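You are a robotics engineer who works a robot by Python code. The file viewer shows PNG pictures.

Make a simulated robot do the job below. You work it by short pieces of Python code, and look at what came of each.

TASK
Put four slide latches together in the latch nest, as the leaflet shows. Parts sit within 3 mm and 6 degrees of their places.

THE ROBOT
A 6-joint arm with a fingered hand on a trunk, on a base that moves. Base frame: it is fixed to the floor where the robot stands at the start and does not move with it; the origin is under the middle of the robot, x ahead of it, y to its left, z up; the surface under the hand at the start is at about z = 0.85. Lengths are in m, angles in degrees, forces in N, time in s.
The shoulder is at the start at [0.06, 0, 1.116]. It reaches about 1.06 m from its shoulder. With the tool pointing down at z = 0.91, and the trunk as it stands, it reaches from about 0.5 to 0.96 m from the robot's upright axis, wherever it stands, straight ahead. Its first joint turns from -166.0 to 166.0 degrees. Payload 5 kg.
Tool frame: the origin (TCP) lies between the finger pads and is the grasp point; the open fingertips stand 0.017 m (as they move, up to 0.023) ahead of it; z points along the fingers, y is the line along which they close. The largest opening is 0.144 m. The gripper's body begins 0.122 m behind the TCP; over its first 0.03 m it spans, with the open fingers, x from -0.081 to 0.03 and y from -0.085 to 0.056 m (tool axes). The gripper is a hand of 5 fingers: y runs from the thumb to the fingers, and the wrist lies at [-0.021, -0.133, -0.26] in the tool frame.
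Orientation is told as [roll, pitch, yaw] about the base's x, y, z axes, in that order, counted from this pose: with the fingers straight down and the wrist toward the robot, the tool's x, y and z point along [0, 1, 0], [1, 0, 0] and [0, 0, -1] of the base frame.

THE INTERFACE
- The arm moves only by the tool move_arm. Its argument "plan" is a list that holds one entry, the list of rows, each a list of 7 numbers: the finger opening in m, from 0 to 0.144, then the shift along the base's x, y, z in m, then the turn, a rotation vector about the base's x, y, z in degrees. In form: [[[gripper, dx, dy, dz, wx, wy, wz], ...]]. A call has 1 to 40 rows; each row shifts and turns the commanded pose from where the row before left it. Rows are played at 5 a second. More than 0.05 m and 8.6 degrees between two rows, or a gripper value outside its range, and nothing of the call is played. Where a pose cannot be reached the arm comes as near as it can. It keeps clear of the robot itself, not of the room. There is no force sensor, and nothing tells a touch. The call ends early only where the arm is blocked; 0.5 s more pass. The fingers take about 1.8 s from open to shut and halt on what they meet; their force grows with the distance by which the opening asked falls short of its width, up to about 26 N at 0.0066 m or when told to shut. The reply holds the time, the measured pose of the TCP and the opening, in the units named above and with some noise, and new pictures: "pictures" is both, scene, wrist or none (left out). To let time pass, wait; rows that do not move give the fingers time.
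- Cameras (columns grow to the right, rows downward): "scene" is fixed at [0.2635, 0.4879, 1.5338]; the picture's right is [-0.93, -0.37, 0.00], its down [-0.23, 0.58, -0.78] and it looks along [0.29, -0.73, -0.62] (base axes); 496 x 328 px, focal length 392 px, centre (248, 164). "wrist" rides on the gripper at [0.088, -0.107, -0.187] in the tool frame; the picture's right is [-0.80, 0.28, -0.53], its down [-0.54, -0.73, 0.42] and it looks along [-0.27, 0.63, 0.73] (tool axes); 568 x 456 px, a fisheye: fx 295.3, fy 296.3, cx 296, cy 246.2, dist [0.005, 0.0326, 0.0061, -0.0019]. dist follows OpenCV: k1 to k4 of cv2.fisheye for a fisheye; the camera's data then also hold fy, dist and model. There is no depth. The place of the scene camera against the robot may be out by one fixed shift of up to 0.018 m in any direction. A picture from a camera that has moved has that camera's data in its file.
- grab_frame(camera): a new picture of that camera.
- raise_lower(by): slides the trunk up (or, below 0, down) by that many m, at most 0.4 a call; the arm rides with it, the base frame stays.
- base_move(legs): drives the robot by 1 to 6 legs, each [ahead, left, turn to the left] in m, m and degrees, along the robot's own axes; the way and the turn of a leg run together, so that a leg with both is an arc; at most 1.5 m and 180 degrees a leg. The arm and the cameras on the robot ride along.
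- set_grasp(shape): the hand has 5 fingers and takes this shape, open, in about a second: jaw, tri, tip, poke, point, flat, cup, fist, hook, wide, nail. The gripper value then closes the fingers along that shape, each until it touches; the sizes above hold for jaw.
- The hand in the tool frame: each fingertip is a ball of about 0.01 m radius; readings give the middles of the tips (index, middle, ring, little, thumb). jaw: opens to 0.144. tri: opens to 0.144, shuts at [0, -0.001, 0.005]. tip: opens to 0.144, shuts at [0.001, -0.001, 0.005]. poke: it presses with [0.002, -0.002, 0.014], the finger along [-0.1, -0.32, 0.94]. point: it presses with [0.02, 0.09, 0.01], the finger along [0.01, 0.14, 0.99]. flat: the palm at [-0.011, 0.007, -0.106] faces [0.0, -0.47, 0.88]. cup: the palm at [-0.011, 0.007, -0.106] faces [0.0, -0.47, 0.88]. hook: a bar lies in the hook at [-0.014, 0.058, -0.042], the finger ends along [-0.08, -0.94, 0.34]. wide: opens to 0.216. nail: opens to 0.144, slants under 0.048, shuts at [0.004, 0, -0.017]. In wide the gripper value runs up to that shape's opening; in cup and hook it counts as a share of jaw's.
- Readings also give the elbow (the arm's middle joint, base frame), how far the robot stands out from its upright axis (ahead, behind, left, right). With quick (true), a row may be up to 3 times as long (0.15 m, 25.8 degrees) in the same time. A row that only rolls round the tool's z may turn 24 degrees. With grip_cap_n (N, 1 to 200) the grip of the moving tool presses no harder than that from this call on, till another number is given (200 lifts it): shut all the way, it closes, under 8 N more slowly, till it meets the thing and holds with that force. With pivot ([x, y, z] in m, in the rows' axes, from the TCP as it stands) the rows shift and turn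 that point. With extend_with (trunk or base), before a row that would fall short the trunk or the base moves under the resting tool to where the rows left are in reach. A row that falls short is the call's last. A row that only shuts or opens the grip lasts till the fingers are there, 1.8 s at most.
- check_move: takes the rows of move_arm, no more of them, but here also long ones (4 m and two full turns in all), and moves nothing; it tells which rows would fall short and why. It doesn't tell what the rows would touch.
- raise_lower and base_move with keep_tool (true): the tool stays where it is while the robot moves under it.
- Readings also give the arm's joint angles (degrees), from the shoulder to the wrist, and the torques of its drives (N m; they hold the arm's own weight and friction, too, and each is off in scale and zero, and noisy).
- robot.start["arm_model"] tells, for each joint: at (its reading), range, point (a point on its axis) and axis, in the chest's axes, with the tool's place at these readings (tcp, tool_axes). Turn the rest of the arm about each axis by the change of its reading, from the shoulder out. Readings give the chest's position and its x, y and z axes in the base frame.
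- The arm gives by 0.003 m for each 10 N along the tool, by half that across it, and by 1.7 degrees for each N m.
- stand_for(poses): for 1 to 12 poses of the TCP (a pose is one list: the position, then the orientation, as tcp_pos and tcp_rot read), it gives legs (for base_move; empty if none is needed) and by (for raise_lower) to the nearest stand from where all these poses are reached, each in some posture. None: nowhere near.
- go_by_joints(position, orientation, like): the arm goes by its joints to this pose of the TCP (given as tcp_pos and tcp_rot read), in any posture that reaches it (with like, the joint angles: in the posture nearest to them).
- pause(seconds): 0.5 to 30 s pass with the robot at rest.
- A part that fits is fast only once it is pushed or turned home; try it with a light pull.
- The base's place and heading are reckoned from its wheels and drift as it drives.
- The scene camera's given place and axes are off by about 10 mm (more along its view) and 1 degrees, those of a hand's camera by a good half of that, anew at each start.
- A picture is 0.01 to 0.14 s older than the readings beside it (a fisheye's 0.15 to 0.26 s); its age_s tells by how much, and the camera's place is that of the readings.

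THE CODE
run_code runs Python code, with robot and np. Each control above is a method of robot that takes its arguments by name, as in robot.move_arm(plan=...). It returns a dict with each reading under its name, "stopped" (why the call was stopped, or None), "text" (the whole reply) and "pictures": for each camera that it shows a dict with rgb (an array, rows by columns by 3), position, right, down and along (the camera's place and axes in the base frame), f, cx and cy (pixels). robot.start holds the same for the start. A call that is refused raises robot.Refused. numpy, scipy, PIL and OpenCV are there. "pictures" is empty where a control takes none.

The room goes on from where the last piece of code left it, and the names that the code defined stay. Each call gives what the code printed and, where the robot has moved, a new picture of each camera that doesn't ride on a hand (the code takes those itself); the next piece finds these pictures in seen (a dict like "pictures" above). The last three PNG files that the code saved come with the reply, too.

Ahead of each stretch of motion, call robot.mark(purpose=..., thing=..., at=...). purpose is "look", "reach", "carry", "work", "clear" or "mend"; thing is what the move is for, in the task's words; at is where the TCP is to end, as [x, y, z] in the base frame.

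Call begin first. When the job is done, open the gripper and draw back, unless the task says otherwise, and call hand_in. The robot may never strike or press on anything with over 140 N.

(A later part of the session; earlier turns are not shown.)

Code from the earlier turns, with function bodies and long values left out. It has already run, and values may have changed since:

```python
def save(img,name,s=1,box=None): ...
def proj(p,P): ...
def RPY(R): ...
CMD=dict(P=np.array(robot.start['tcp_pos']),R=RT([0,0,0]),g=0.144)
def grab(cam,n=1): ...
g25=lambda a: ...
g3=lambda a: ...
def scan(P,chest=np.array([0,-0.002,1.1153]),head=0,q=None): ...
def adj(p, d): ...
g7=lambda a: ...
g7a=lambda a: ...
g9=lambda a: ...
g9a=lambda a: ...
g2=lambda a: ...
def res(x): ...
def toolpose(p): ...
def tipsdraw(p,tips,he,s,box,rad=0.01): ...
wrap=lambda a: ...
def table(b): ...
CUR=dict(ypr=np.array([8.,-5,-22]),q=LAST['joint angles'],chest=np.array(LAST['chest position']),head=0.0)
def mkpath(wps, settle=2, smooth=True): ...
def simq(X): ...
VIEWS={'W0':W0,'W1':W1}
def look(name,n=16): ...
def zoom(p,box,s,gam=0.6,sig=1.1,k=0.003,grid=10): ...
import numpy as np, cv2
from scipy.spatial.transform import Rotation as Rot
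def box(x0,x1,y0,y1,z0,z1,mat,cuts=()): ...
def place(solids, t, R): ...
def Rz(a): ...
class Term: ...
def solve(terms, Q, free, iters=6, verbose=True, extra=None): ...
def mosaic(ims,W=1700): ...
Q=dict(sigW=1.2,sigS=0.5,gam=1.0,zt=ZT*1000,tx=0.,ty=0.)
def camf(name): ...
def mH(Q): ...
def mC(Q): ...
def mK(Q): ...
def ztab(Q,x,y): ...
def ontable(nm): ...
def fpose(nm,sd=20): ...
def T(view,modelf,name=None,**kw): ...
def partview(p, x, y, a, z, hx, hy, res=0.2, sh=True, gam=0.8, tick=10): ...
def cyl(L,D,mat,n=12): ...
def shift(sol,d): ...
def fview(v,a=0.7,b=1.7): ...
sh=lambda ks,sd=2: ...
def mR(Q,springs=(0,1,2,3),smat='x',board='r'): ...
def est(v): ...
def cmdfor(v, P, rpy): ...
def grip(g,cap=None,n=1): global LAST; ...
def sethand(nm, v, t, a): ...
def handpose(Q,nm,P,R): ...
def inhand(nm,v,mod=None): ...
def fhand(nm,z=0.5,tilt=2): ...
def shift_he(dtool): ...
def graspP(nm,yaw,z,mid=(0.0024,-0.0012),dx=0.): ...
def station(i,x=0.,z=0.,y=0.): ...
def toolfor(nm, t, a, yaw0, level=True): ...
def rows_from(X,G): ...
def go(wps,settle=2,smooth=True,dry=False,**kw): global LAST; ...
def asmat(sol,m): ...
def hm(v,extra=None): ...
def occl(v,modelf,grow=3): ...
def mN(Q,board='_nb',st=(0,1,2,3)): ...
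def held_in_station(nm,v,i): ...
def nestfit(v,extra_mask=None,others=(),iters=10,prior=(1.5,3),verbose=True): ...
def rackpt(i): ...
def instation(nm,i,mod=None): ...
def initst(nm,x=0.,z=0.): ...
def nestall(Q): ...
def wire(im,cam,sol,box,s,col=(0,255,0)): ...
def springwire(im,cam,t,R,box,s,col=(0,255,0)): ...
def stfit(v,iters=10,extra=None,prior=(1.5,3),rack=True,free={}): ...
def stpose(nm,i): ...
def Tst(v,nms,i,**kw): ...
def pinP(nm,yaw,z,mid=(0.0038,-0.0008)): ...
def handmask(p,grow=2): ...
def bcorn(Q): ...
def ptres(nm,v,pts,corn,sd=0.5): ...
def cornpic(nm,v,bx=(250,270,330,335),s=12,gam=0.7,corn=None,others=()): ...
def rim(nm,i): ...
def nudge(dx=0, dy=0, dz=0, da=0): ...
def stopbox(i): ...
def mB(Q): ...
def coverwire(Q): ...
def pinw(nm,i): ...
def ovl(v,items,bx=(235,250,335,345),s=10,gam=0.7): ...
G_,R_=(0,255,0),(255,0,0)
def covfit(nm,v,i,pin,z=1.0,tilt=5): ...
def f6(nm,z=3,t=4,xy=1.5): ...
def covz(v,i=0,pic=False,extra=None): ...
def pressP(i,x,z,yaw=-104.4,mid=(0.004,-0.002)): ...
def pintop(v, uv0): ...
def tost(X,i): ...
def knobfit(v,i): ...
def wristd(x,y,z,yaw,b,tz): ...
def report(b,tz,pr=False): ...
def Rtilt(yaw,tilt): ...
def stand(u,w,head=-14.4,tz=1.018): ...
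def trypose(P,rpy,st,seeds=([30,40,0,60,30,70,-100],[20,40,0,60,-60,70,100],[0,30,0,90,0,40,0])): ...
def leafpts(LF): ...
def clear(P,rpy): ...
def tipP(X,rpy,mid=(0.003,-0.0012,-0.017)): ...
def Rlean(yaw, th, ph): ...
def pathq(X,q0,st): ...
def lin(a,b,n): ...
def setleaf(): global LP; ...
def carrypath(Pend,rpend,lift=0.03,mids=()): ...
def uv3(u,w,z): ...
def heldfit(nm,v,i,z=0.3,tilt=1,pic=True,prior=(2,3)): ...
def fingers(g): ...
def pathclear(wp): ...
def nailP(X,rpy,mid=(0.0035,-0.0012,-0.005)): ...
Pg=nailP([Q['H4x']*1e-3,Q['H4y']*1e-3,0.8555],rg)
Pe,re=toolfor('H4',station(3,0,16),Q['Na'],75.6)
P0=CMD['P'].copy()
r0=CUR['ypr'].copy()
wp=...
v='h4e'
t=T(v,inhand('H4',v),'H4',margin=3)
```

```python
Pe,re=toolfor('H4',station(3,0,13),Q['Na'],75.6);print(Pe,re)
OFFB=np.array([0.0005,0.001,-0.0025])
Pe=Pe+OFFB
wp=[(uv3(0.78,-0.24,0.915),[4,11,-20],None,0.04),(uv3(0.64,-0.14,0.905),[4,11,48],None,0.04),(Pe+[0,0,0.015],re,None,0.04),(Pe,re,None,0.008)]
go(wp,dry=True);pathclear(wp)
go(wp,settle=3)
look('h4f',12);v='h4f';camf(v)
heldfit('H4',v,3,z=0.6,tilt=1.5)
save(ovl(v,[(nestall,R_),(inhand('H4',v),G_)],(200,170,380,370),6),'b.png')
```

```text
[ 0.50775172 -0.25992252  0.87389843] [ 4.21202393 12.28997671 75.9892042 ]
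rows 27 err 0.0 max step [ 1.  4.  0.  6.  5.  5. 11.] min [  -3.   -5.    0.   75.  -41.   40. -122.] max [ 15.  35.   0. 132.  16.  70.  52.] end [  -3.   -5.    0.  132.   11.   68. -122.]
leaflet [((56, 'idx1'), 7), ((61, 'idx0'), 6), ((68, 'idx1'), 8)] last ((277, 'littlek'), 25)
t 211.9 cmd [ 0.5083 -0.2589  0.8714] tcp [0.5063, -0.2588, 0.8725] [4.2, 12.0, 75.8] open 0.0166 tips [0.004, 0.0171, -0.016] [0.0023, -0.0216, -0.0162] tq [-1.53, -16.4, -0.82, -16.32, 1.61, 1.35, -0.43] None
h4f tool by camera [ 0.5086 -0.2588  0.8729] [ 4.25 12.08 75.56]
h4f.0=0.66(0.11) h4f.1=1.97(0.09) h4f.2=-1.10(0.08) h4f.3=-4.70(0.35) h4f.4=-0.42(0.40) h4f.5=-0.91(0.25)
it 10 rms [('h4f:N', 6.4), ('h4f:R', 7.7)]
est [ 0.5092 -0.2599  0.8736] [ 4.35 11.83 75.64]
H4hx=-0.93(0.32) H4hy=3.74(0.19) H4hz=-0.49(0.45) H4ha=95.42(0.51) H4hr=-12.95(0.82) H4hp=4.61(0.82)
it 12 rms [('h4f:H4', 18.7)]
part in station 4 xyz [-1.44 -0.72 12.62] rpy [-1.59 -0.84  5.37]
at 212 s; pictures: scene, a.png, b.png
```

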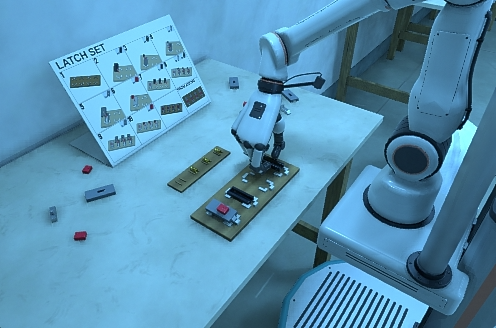

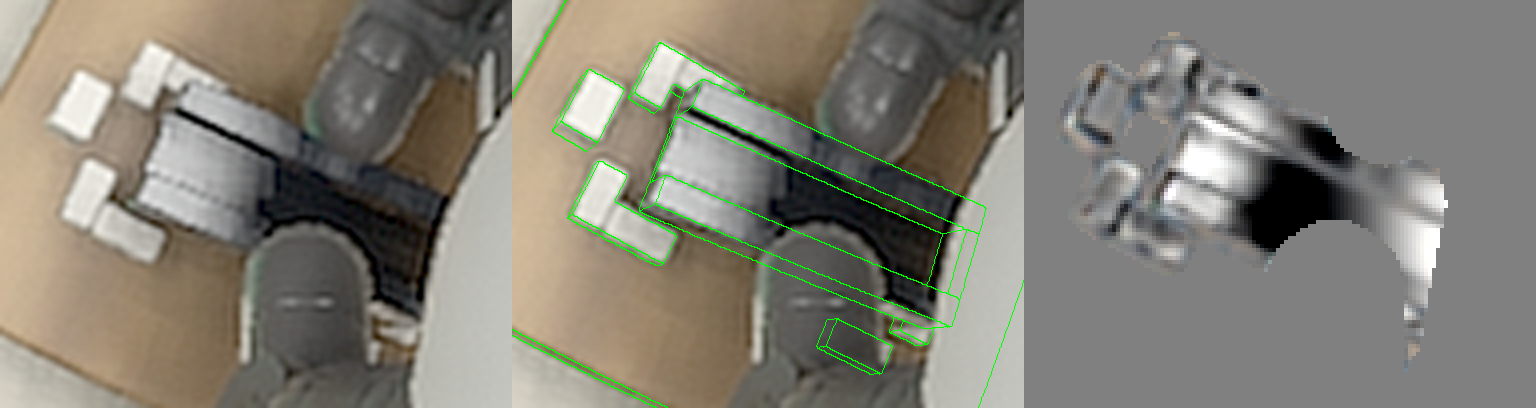

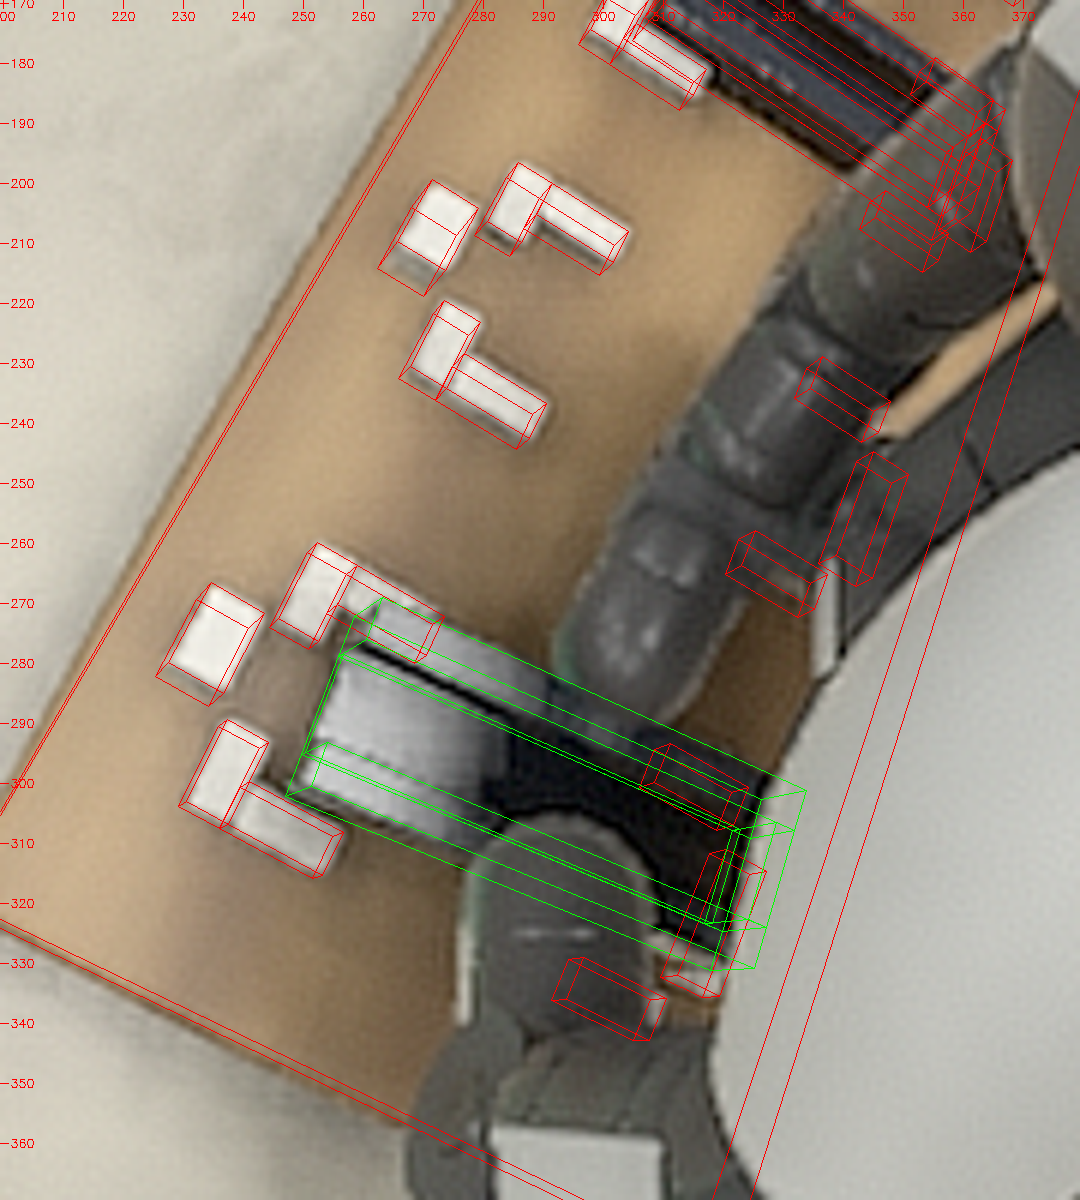

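```python
bx=(240,258,336,338)
save(zoom(VIEWS['h4f'],bx,15,0.5,1.0,0.001,5),'a.png')
save(mosaic([zoom(VIEWS[w],bx,7,0.5,1.0,0.001,10) for w in('h4d','h4e','h4f','h1c')],1400),'b.png')
```

```text
at 212 s; pictures: a.png, b.png
```

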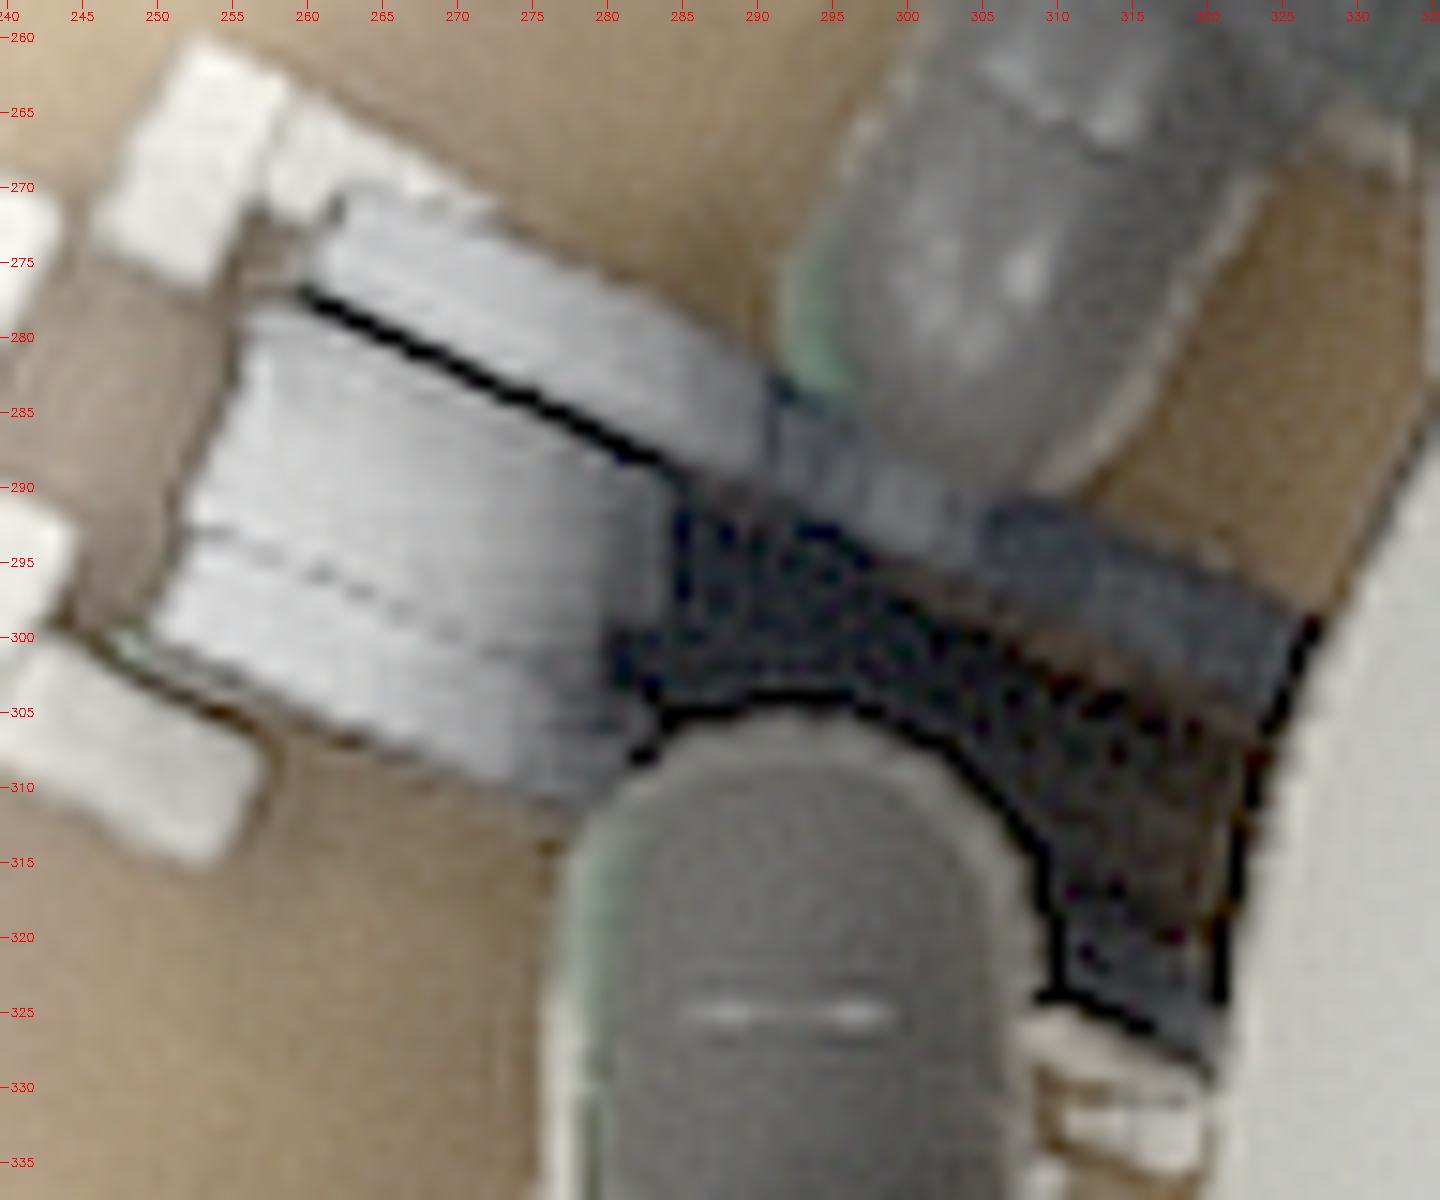

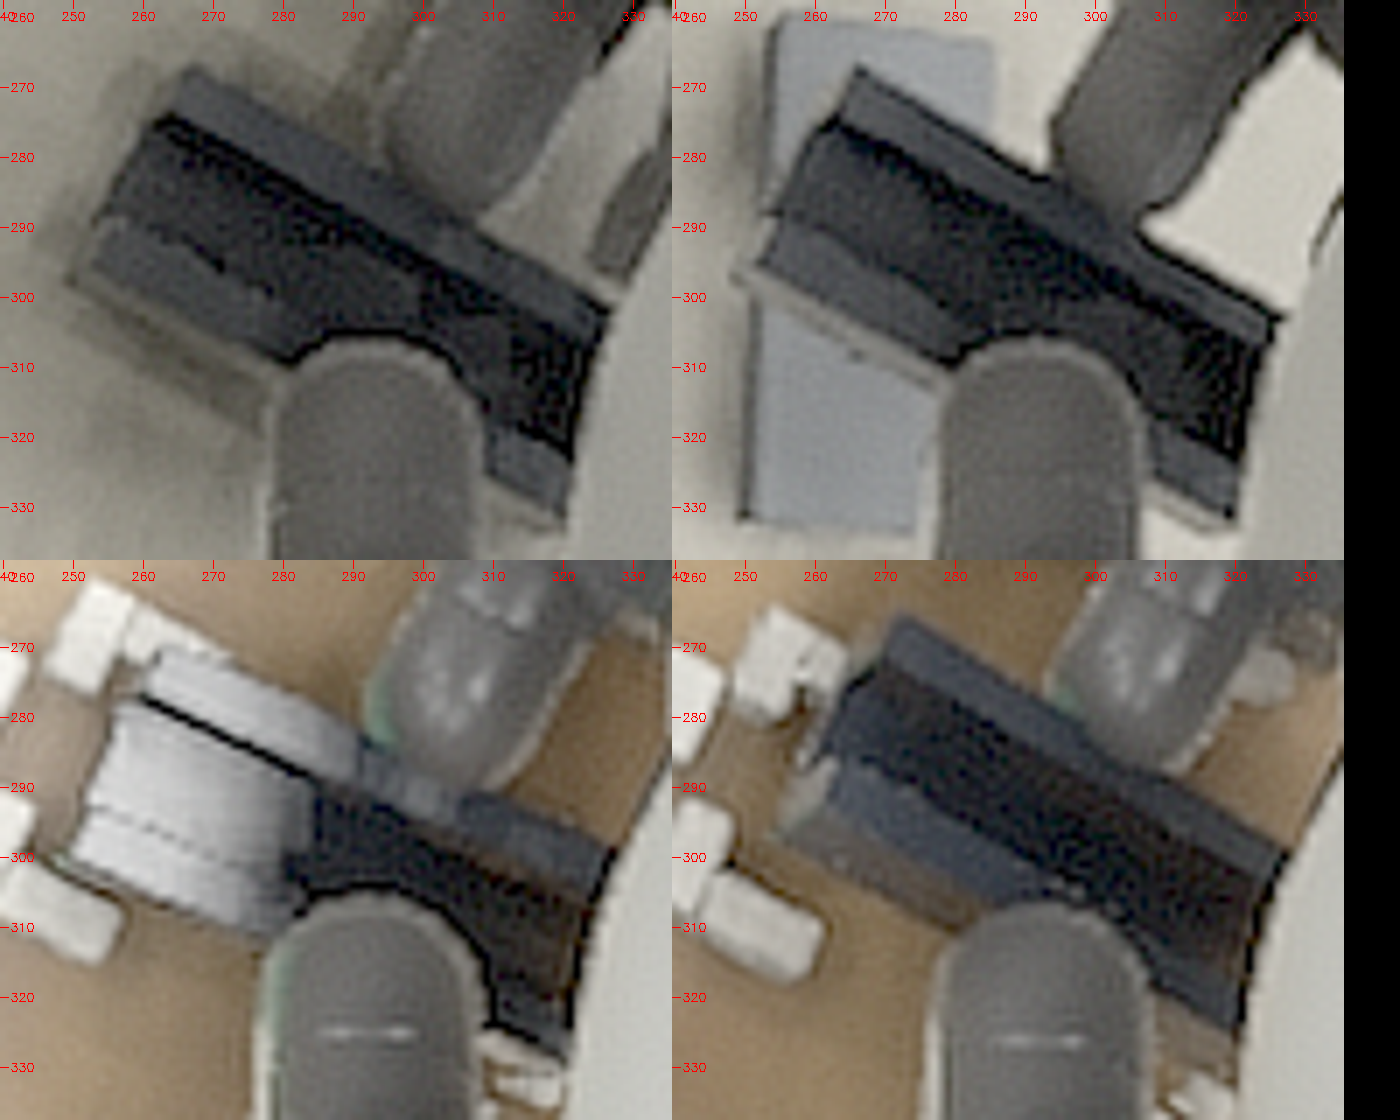

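```python
def splitfit(nm,v,i,cuts=((0,276),(304,568)),z=0.8,tilt=6,extra_terms=()):
    def f(Q): return inhand(nm,v)(Q)+place(mN(Q,'_nb',(i,)),np.array([Q['Nx'],Q['Ny'],850])*1e-3,Rz(Q['Na']))
    ts=[]
    for a,b in cuts:
        mk=handmask(VIEWS[v],2);mk[:,:a]=True;mk[:,b:]=True;ts.append(T(v,f,nm,mask=mk,margin=3))
    solve(ts+list(extra_terms),Q,fhand(nm,z,tilt),iters=20);held_in_station(nm,v,i);return ts
ts=splitfit('H4','h4f',3)
VIEWS['Se']=grab('scene',16);bx=(235,135,300,195)
a=zoom(VIEWS['Se'],bx,11,0.55,0.7,0.01,10);cs=camf('Se')(Q)
b=wire(wire(a.copy(),cs,inhand('H4','h4f')(Q),bx,11),cs,place(mN(Q,'_nb',(3,)),np.array([Q['Nx'],Q['Ny'],850])*1e-3,Rz(Q['Na']))[1:],bx,11,(255,0,0))
save(np.hstack([a,b]),'b.png')
save(ovl('h4f',[(inhand('H4','h4f'),G_)],(240,258,336,338),14,0.5),'a.png')
```

```text
H4hx=-0.45(0.25) H4hy=2.80(0.18) H4hz=-0.52(0.39) H4ha=93.50(0.37) H4hr=-15.01(0.71) H4hp=6.99(0.65)
it 14 rms [('h4f:H4', 8.1), ('h4f:H4', 2.3)]
part in station 4 xyz [-2.38 -1.17 12.43] rpy [-3.46  1.88  3.97]
at 212 s; pictures: b.png, a.png
```

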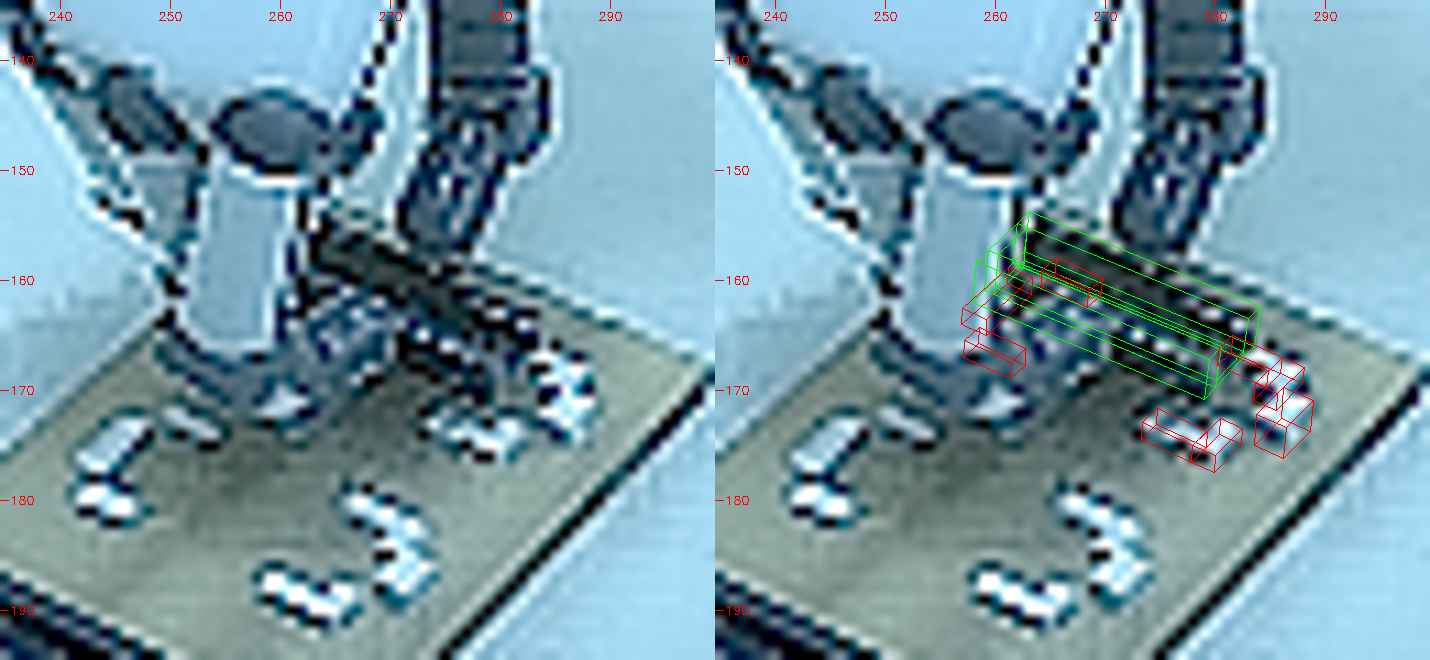

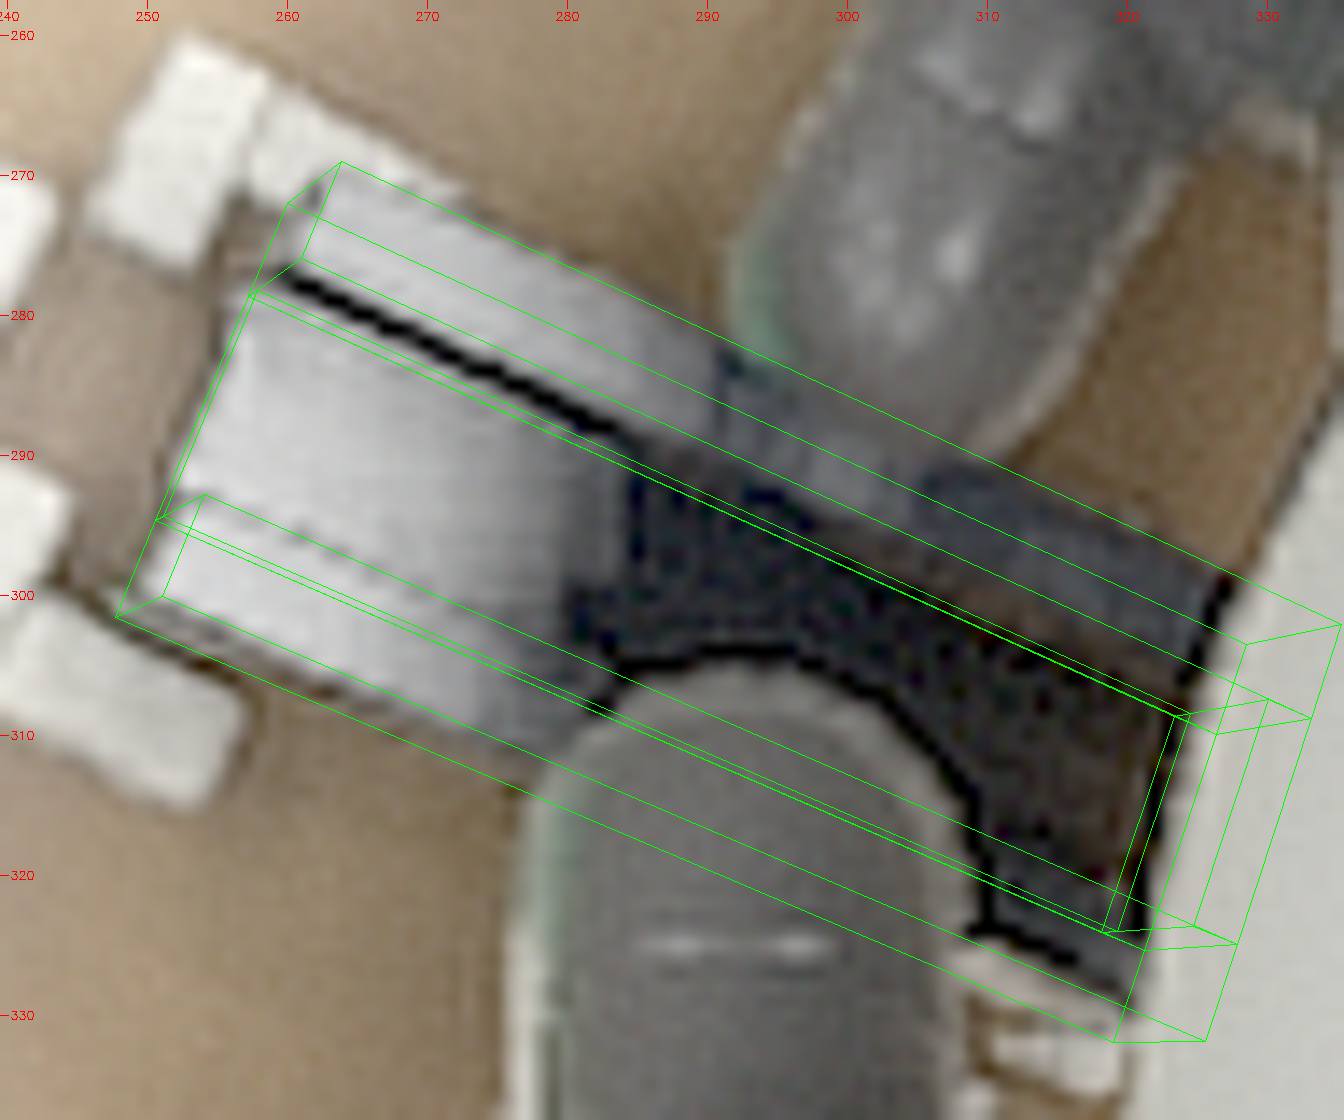

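```python
def hedges(Q,sg=1):
    # sg=+1: part's +x toward the camera side (option B), near wall at +y
    L,W,H,C=Q['hL'],Q['hW'],Q['hH'],Q['hC'];s=sg
    E=dict(fo=(-W/2,H),fi=(-C/2,H),ni=(C/2,H),no=(W/2,H),nb=(W/2,0))
    return {k:(np.array([s*L/2,s*y,z]),np.array([-s*L/2,s*y,z])) for k,(y,z) in E.items()}
def edgeres(nm,v,corners,lines,edges,sd=0.4):
    def f(Q):
        P,R=toolpose(adj(VIEWS[v],np.array([Q[v+'.%d'%i] for i in range(6)])*1e-3));t,Rp=handpose(Q,nm,P,R);E=edges(Q);cam=camf(v)(Q);o=[]
        for k,uv in corners.items(): o+=list((proj(cam,t+Rp@E[k][0]*1e-3)-uv)/sd)
        for k,pts in lines.items():
            U=proj(cam,t+lin(E[k][0],E[k][1],13)@Rp.T*1e-3)
            for uv in pts:
                j=min(max(np.argmin(np.linalg.norm((U[1:]+U[:-1])/2-uv,axis=1)),0),11);d=U[j+1]-U[j];d/=np.linalg.norm(d);o.append((d[0]*(uv[1]-U[j][1])-d[1]*(uv[0]-U[j][0]))/sd)
        return np.array(o)
    return f
fr=edgeres('H4','h4f',dict(fo=(262.4,269.8),fi=(259.9,276.3),ni=(252.3,292.5),no=(249.5,299.6)),dict(fo=[(280,277.2),(289,281.4),(312,291.5),(324,297.3)],fi=[(270,280.7),(282,286.6),(300,294.6),(320,304)],ni=[(262,296.3),(272,300.5),(312,317.2),(319,320.5)],no=[(260,304.3),(272,309.3),(312,325.2),(319,328.6)],nb=[(252,302.6),(312,327.8)]),hedges)
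solve([],Q,fhand('H4',0.8,6),iters=20,extra=fr);print(np.round(fr(Q)*.4,1));held_in_station('H4','h4f',3)
# with the scene camera
mk=np.zeros((328,496),bool);cv2.fillPoly(mk.view(np.uint8),[np.array([(235,135),(264,135),(263,160),(270,161),(270,170),(262,176),(235,176)])],1);cv2.fillPoly(mk.view(np.uint8),[np.array([(270,135),(290,135),(280,158),(270,157)])],1)
Q['Se.u']=0
tn=T('Se',nestall,'N',mask=mk|occl('Se',inhand('H4','h4f'),1),margin=2);solve([tn],Q,{'sc0':(.5,None,2),'sc1':(.5,None,2)},iters=8)
tsn=T('Se',lambda Q:inhand('H4','h4f')(Q)+place(mN(Q,'_nb',(3,)),np.array([Q['Nx'],Q['Ny'],850])*1e-3,Rz(Q['Na'])),'H',mask=mk,margin=2)
solve([tsn],Q,fhand('H4',0.8,6),iters=20,extra=fr);print(np.round(fr(Q)*.4,1));held_in_station('H4','h4f',3)
save(tsn.pic(10),'b.png')
```

```text
H4hx=1.02(0.47) H4hy=1.83(0.64) H4hz=-2.51(0.68) H4ha=91.63(1.19) H4hr=-16.41(1.13) H4hp=11.91(2.26)
it 3 rms []
[ 0.2 -0.5 -0.3 -0.2  0.3  0.   0.1  0.   0.   0.2  0.2  0.7 -0.1  0.5
  0.6  1.3 -0.4 -0.5 -0.7 -0.3  0.1 -0.1 -0.7 -0.2 -0.6 -0.6]
part in station 4 xyz [-3.2  -2.19 10.11] rpy [-4.61  7.07  3.16]
sc0=-14.92(0.09) sc1=12.21(0.07)
it 4 rms [('Se:N', 15.2)]
H4hx=1.78(0.29) H4hy=1.71(0.38) H4hz=-3.93(0.48) H4ha=92.07(0.75) H4hr=-16.36(0.98) H4hp=11.06(1.43)
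it 11 rms [('Se:H', 16.3)]
[ 0.1 -0.5 -0.3 -0.2  0.4  0.   0.2 -0.  -0.1  0.1  0.   0.5 -0.1  0.4
  0.5  1.2 -0.3 -0.5 -0.7 -0.3  0.2  0.  -0.6 -0.1 -0.5 -0.5]
part in station 4 xyz [-3.21 -2.64  8.56] rpy [-4.62  6.15  3.4 ]
at 212 s; pictures: b.png
```

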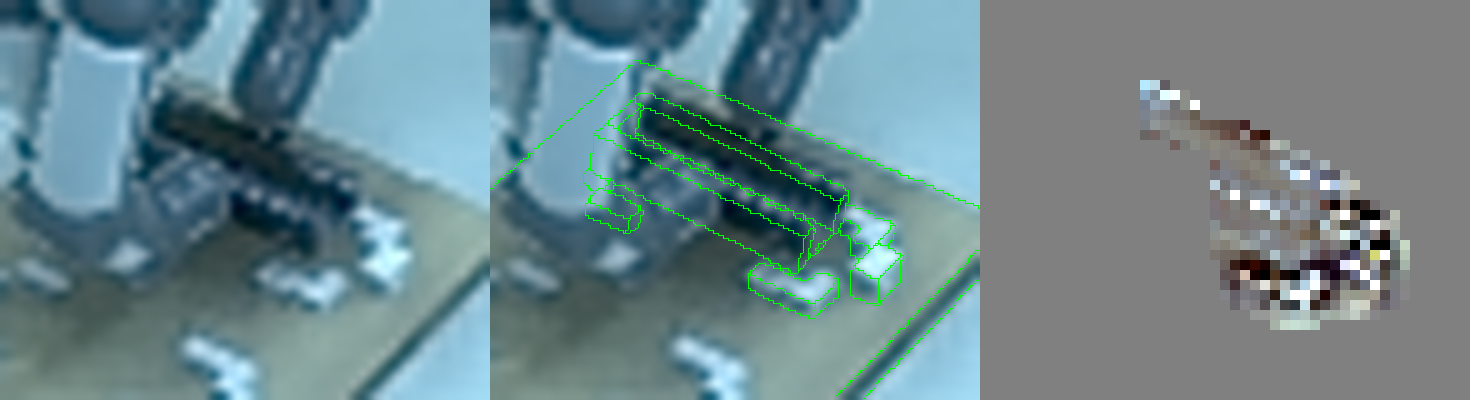

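```python
for k,x in zip('xyzrpa',[0.0,2.5,-1.3,-15.5,9.0,92.8]):Q['H4h'+k]=x
held_in_station('H4','h4f',3)
def toolforR(nm,t,Rp,yaw0):
    Rh=Rot.from_euler('xyz',[Q[nm+'hr'],Q[nm+'hp'],Q[nm+'ha']],degrees=True).as_matrix();F=Rp@Rh.T
    e=Rot.from_matrix(F).as_euler('xyz',degrees=True);e[2]=yaw0+wrap(e[2]-yaw0)
    return np.array(t)-F@np.array([Q[nm+'hx'],Q[nm+'hy'],Q[nm+'hz']])*1e-3,e
Pt,rt=toolforR('H4',station(3,-0.4,8.5,-0.2),Rz(Q['Na'])@Rot.from_euler('xy',[-1.5,1.5],degrees=True).as_matrix(),75.6)
P,rp=cmdfor('h4f',Pt,rt);print(P-CMD['P'],rp,CUR['ypr'])
go([(P,rp,None,0.003)],settle=2)
look('h4g',12);v='h4g';camf(v)
for i in range(6):Q[v+'.%d'%i]=Q['h4f.%d'%i]
stfit(v,extra=occl(v,inhand('H4',v),3),prior=(2,3));held_in_station('H4',v,3)
bx=(235,255,336,340)
save(np.vstack([ovl(v,[],bx,9,0.5),ovl(v,[(inhand('H4',v),G_)],bx,9,0.5)]),'a.png')
```

```text
part in station 4 xyz [-2.62 -1.45 11.55] rpy [-3.87  3.98  3.69]
[-0.00244007 -0.00079577 -0.00316539] [ 6.61076941 14.79923267 72.72728544] [ 4.21202393 12.28997671 75.9892042 ]
t 213.2 cmd [ 0.5058 -0.2597  0.8682] tcp [0.5048, -0.2612, 0.8681] [6.3, 14.7, 72.4] open 0.0166 tips [0.004, 0.0171, -0.016] [0.0023, -0.0216, -0.0162] tq [-0.91, -16.99, -0.74, -16.21, 1.48, 1.21, -0.54] None
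h4g tool by camera [ 0.5064 -0.2602  0.8696] [ 6.3  14.78 72.31]
h4g.0=0.79(0.07) h4g.1=1.54(0.07) h4g.2=-0.73(0.06) h4g.3=-2.60(0.26) h4g.4=-1.37(0.27) h4g.5=-1.29(0.19)
it 10 rms [('h4g:N', 6.5), ('h4g:R', 7.7)]
est [ 0.5074 -0.2612  0.8703] [ 6.32 14.6  72.29]
part in station 4 xyz [-1.08  0.16  8.29] rpy [-1.21  1.9   0.02]
at 213 s; pictures: scene, a.png
```

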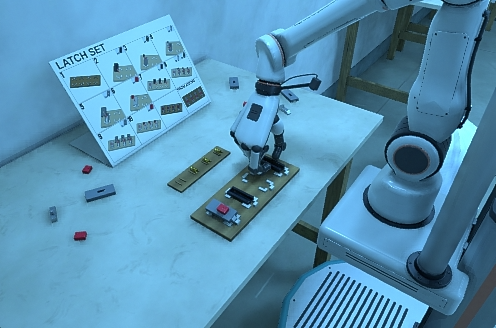

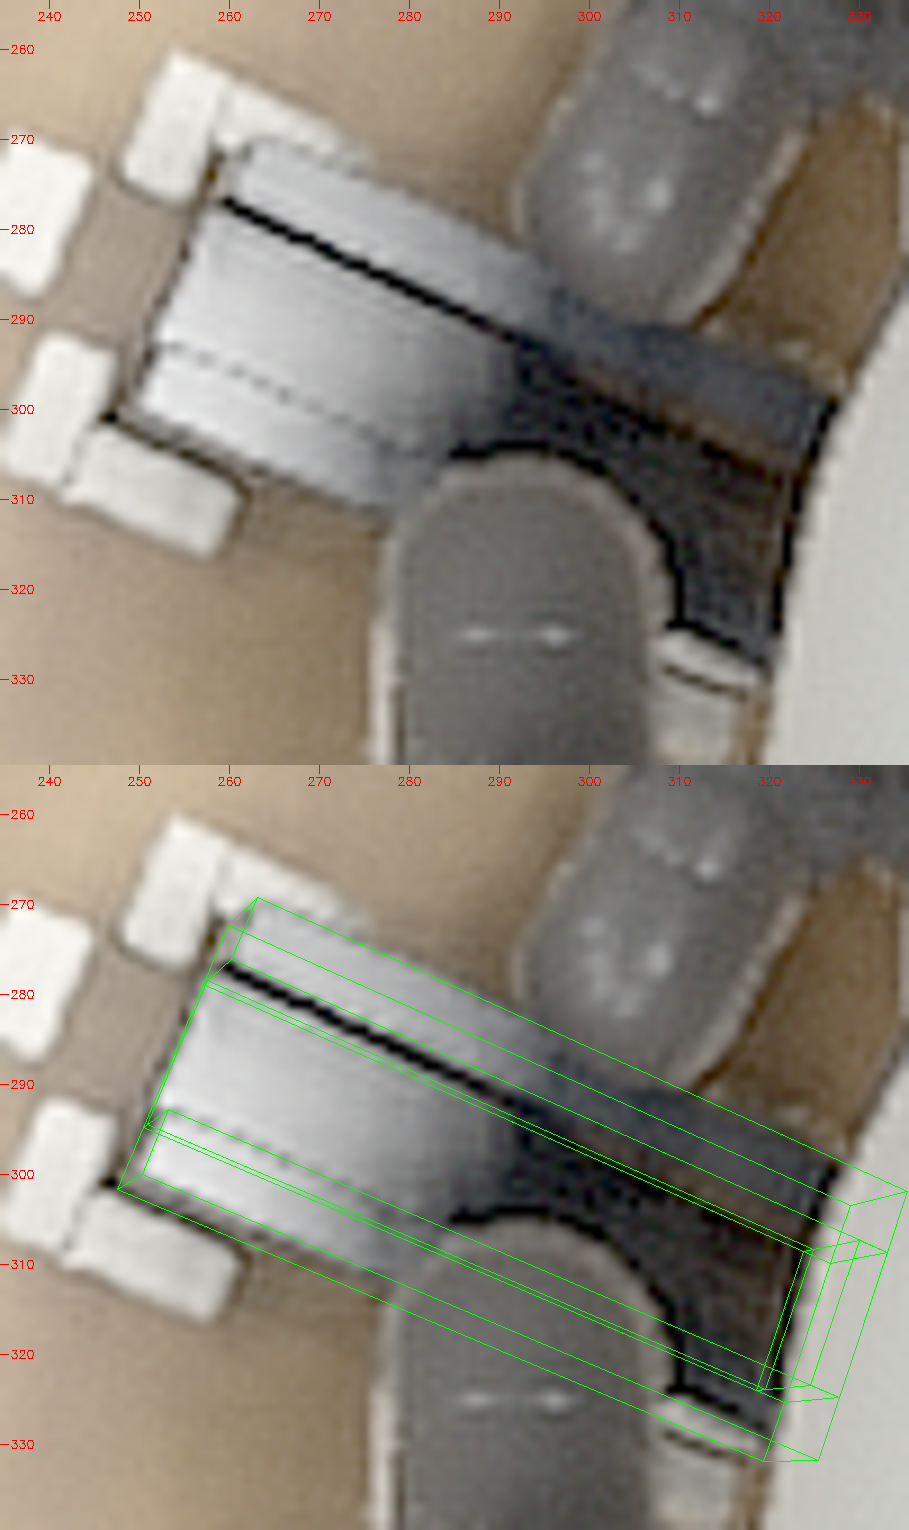

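```python
a=nudge(0.2,-0.55,-0.7);b=nudge(0.2,-0.55,-4.8)
go([(*a,None,0.002),(*b,None,0.002)],settle=2)
look('h4h',12);v='h4h';camf(v)
for i in range(6):Q[v+'.%d'%i]=Q['h4g.%d'%i]
stfit(v,extra=occl(v,inhand('H4',v),3),prior=(2,3));held_in_station('H4',v,3)
save(np.vstack([ovl(v,[],bx,9,0.5),ovl(v,[(inhand('H4',v),G_)],bx,9,0.5)]),'a.png')
```

```text
t 214.9 cmd [ 0.5058 -0.2591  0.8634] tcp [0.505, -0.2587, 0.8653] [6.3, 14.6, 72.4] open 0.0162 tips [0.004, 0.0171, -0.016] [0.0036, -0.0229, -0.0174] tq [-1.12, -15.02, -0.11, -14.8, 1.3, 1.04, -0.59] None
h4h tool by camera [ 0.5052 -0.2603  0.866 ] [ 6.46 14.65 72.36]
h4h.0=2.08(0.07) h4h.1=1.05(0.07) h4h.2=-0.29(0.06) h4h.3=-3.62(0.25) h4h.4=-2.26(0.25) h4h.5=-1.68(0.20)
it 8 rms [('h4h:N', 6.7), ('h4h:R', 7.3)]
est [ 0.5075 -0.2603  0.8669] [ 6.47 14.39 72.32]
part in station 4 xyz [-1.01 -0.72  4.92] rpy [-1.44  1.77  0.01]
at 215 s; pictures: scene, a.png
```

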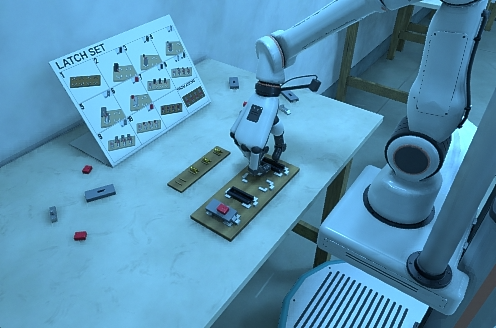

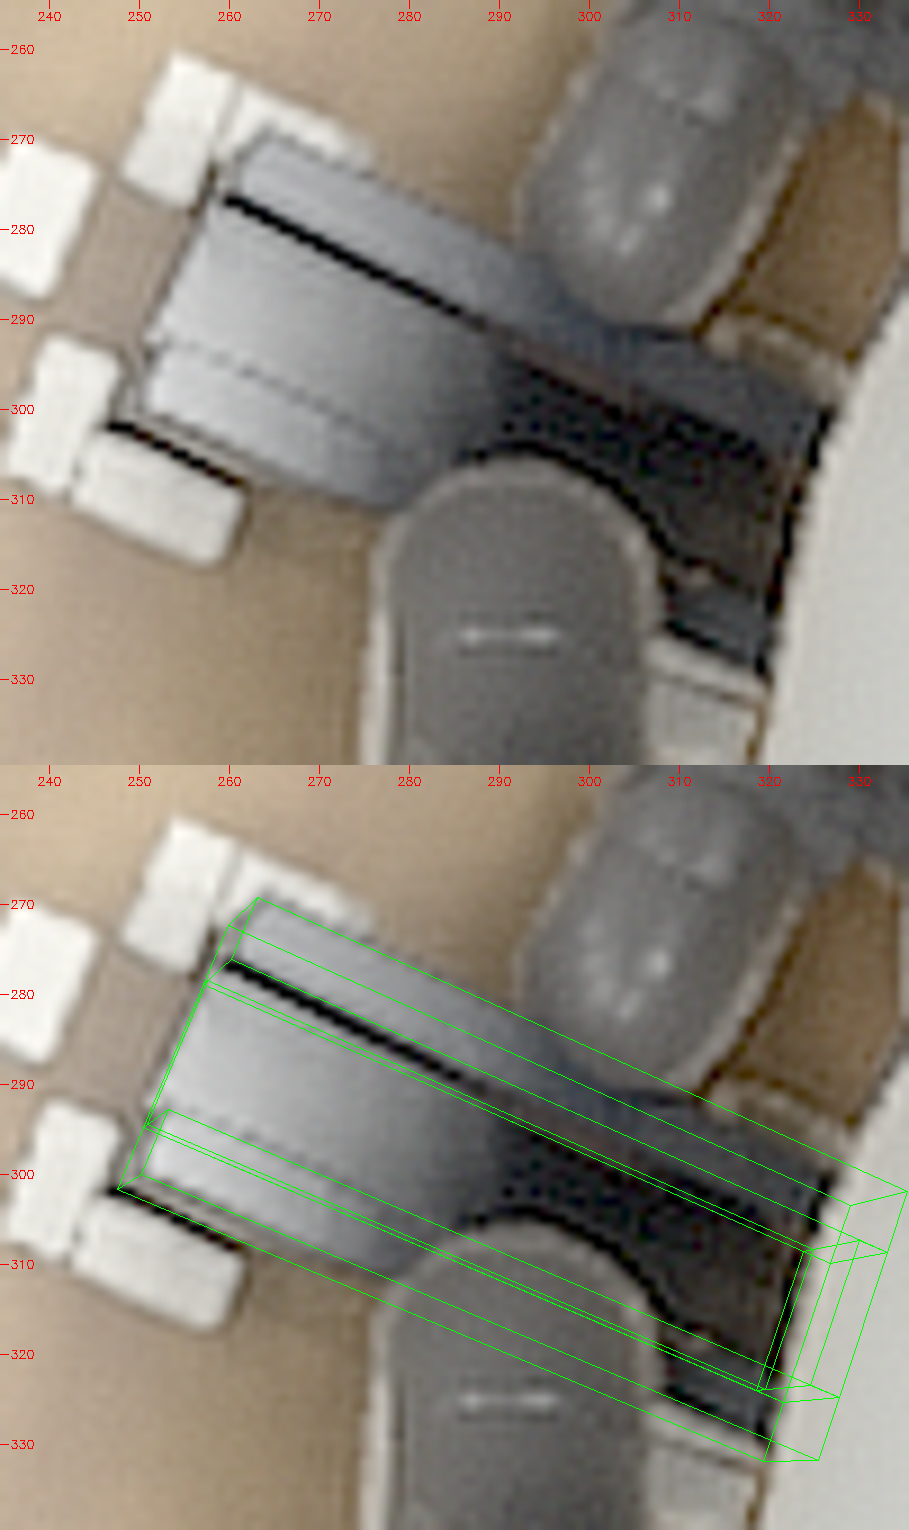

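```python
VIEWS['Sf']=grab('scene',24);v='h4h'
bx=(240,140,300,190)
a=zoom(VIEWS['Sf'],bx,12,0.5,0.7,0.02,10);cs=camf('Sf')(Q)
initst('Hs4')
b=wire(a.copy(),cs,rim('Hs4',3)(Q),bx,12);b=wire(b,cs,inhand('H4',v,lambda Q:[box(-31.7,31.7,-12.7,12.7,12.1,12.1,'a')])(Q),bx,12,(255,0,0))
bx2=(208,172,268,222);c=zoom(VIEWS['Sf'],bx2,12,0.5,0.7,0.02,10);d=wire(c.copy(),cs,rim('Hs2',1)(Q),bx2,12)
save(np.vstack([np.hstack([a,b]),np.hstack([c,d])]),'b.png')
Qs=dict(Q)
ts=splitfit('H4',v,3,cuts=((0,280),(298,568)),z=1.5,tilt=4)
save(mosaic([t.pic(4) for t in ts],1480),'a.png')
```

```text
H4hx=-0.74(0.29) H4hy=3.21(0.17) H4hz=-0.44(0.49) H4ha=92.30(0.32) H4hr=-15.44(0.63) H4hp=6.26(0.60)
it 20 rms [('h4h:H4', 6.1), ('h4h:H4', 1.9)]
part in station 4 xyz [-0.38 -0.27  6.02] rpy [-1.32 -0.77 -1.14]
at 215 s; pictures: b.png, a.png
```

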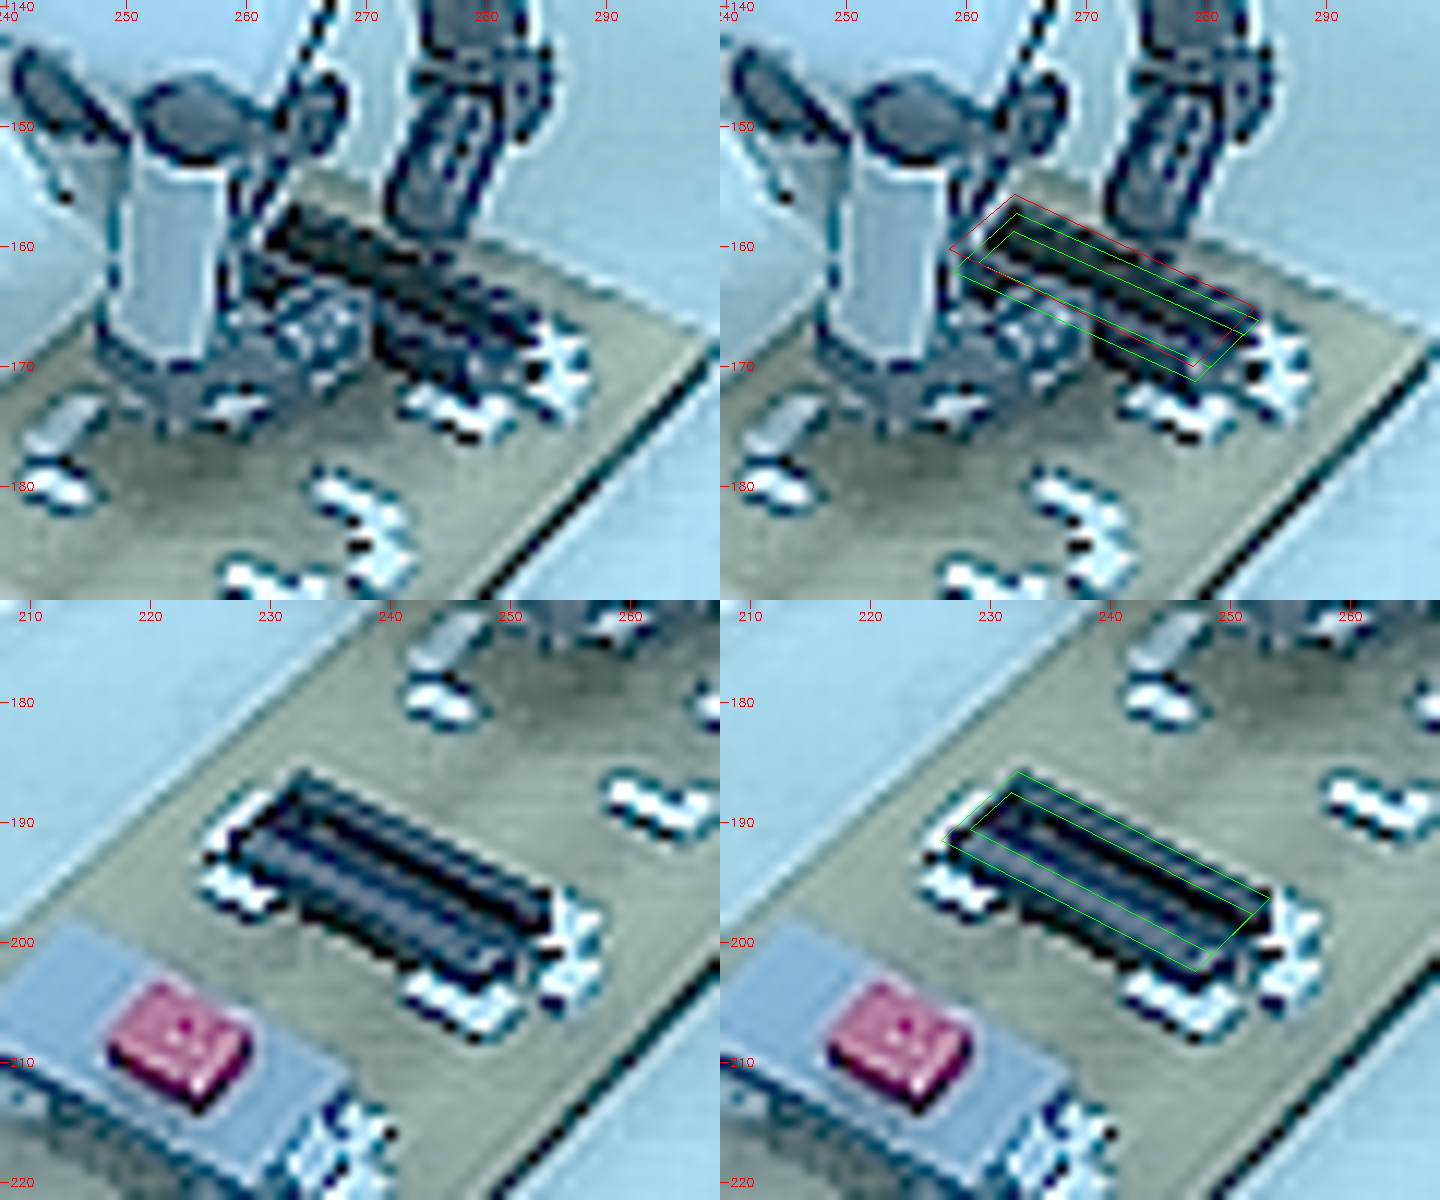

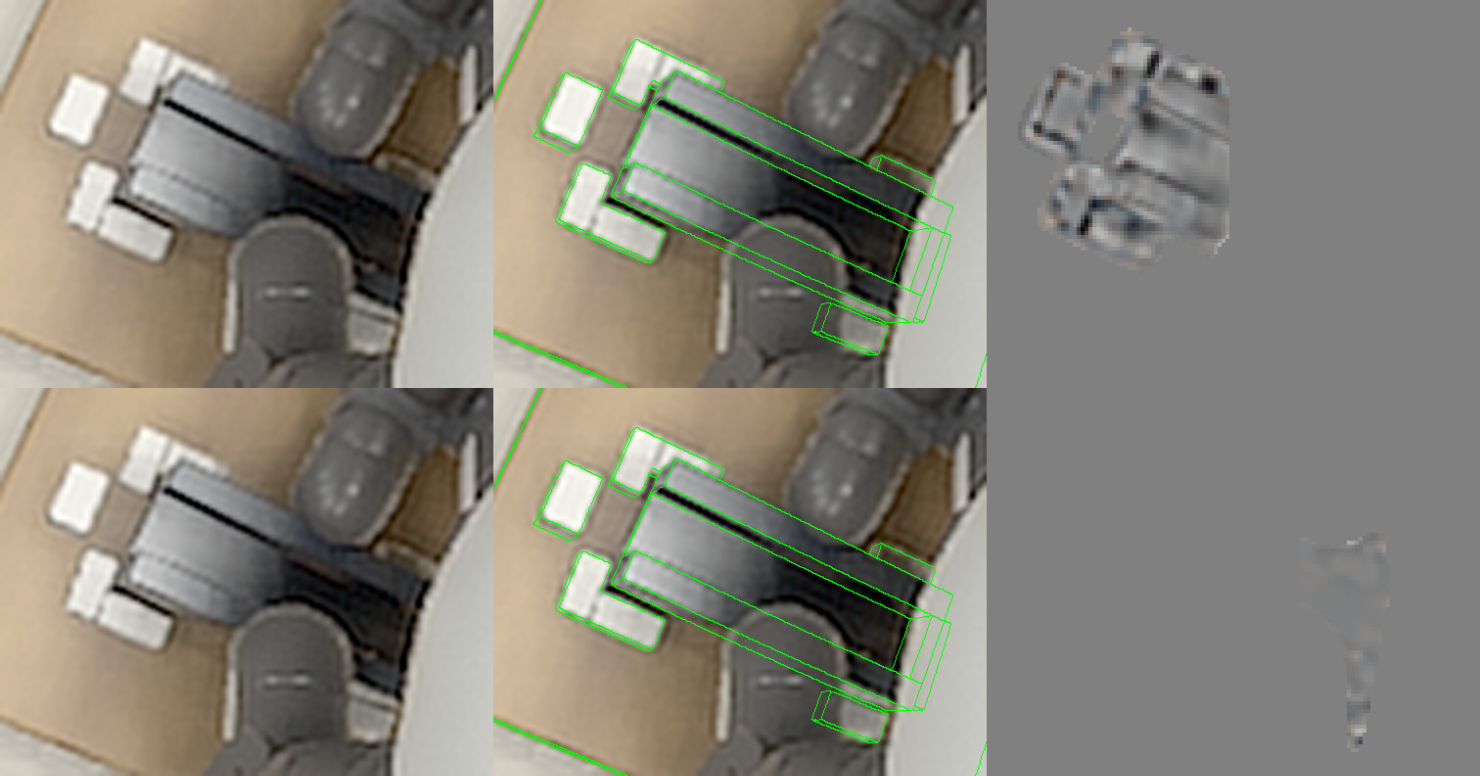

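```python
Pp=station(3,0,5);d=CMD['P']-Pp
P,rp=nudge(0.1,0.5,1.3,1.1)
go([(P,rp,None,0.002)],settle=2,smooth=False)
look('h4i',12);v='h4i';camf(v)
for i in range(6):Q[v+'.%d'%i]=Q['h4h.%d'%i]
stfit(v,extra=occl(v,inhand('H4',v),3),prior=(2,3));held_in_station('H4',v,3)
ts=splitfit('H4',v,3,cuts=((0,280),(298,568)),z=0.3,tilt=2)
bx=(235,255,336,340)
save(np.vstack([ovl(v,[],bx,9,0.5),ovl(v,[(inhand('H4',v),G_)],bx,9,0.5)]),'a.png')
```

```text
t 215.6 cmd [ 0.5055 -0.2596  0.8647] tcp [0.5058, -0.2615, 0.8654] [6.4, 14.6, 73.4] open 0.0157 tips [0.0035, 0.0177, -0.015] [0.0037, -0.0218, -0.0181] tq [-0.64, -17.35, -0.9, -15.98, 1.41, 1.36, -0.52] None
h4i tool by camera [ 0.5058 -0.2617  0.8667] [ 6.45 14.62 73.24]
h4i.0=1.45(0.06) h4i.1=1.00(0.06) h4i.2=0.29(0.04) h4i.3=-3.86(0.23) h4i.4=-0.44(0.22) h4i.5=-0.03(0.17)
it 9 rms [('h4i:N', 6.8), ('h4i:R', 7.8)]
est [ 0.5074 -0.2615  0.8668] [ 6.52 14.42 73.32]
part in station 4 xyz [-0.6   0.93  5.92] rpy [-1.29 -0.81 -0.14]
H4hx=-0.67(0.18) H4hy=3.06(0.19) H4hz=-0.52(0.25) H4ha=92.99(0.36) H4hr=-14.12(0.68) H4hp=7.56(0.64)
it 10 rms [('h4i:H4', 7.0), ('h4i:H4', 1.7)]
part in station 4 xyz [-0.74  0.88  5.81] rpy [-0.06  0.28  0.83]
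at 216 s; pictures: scene, a.png
```

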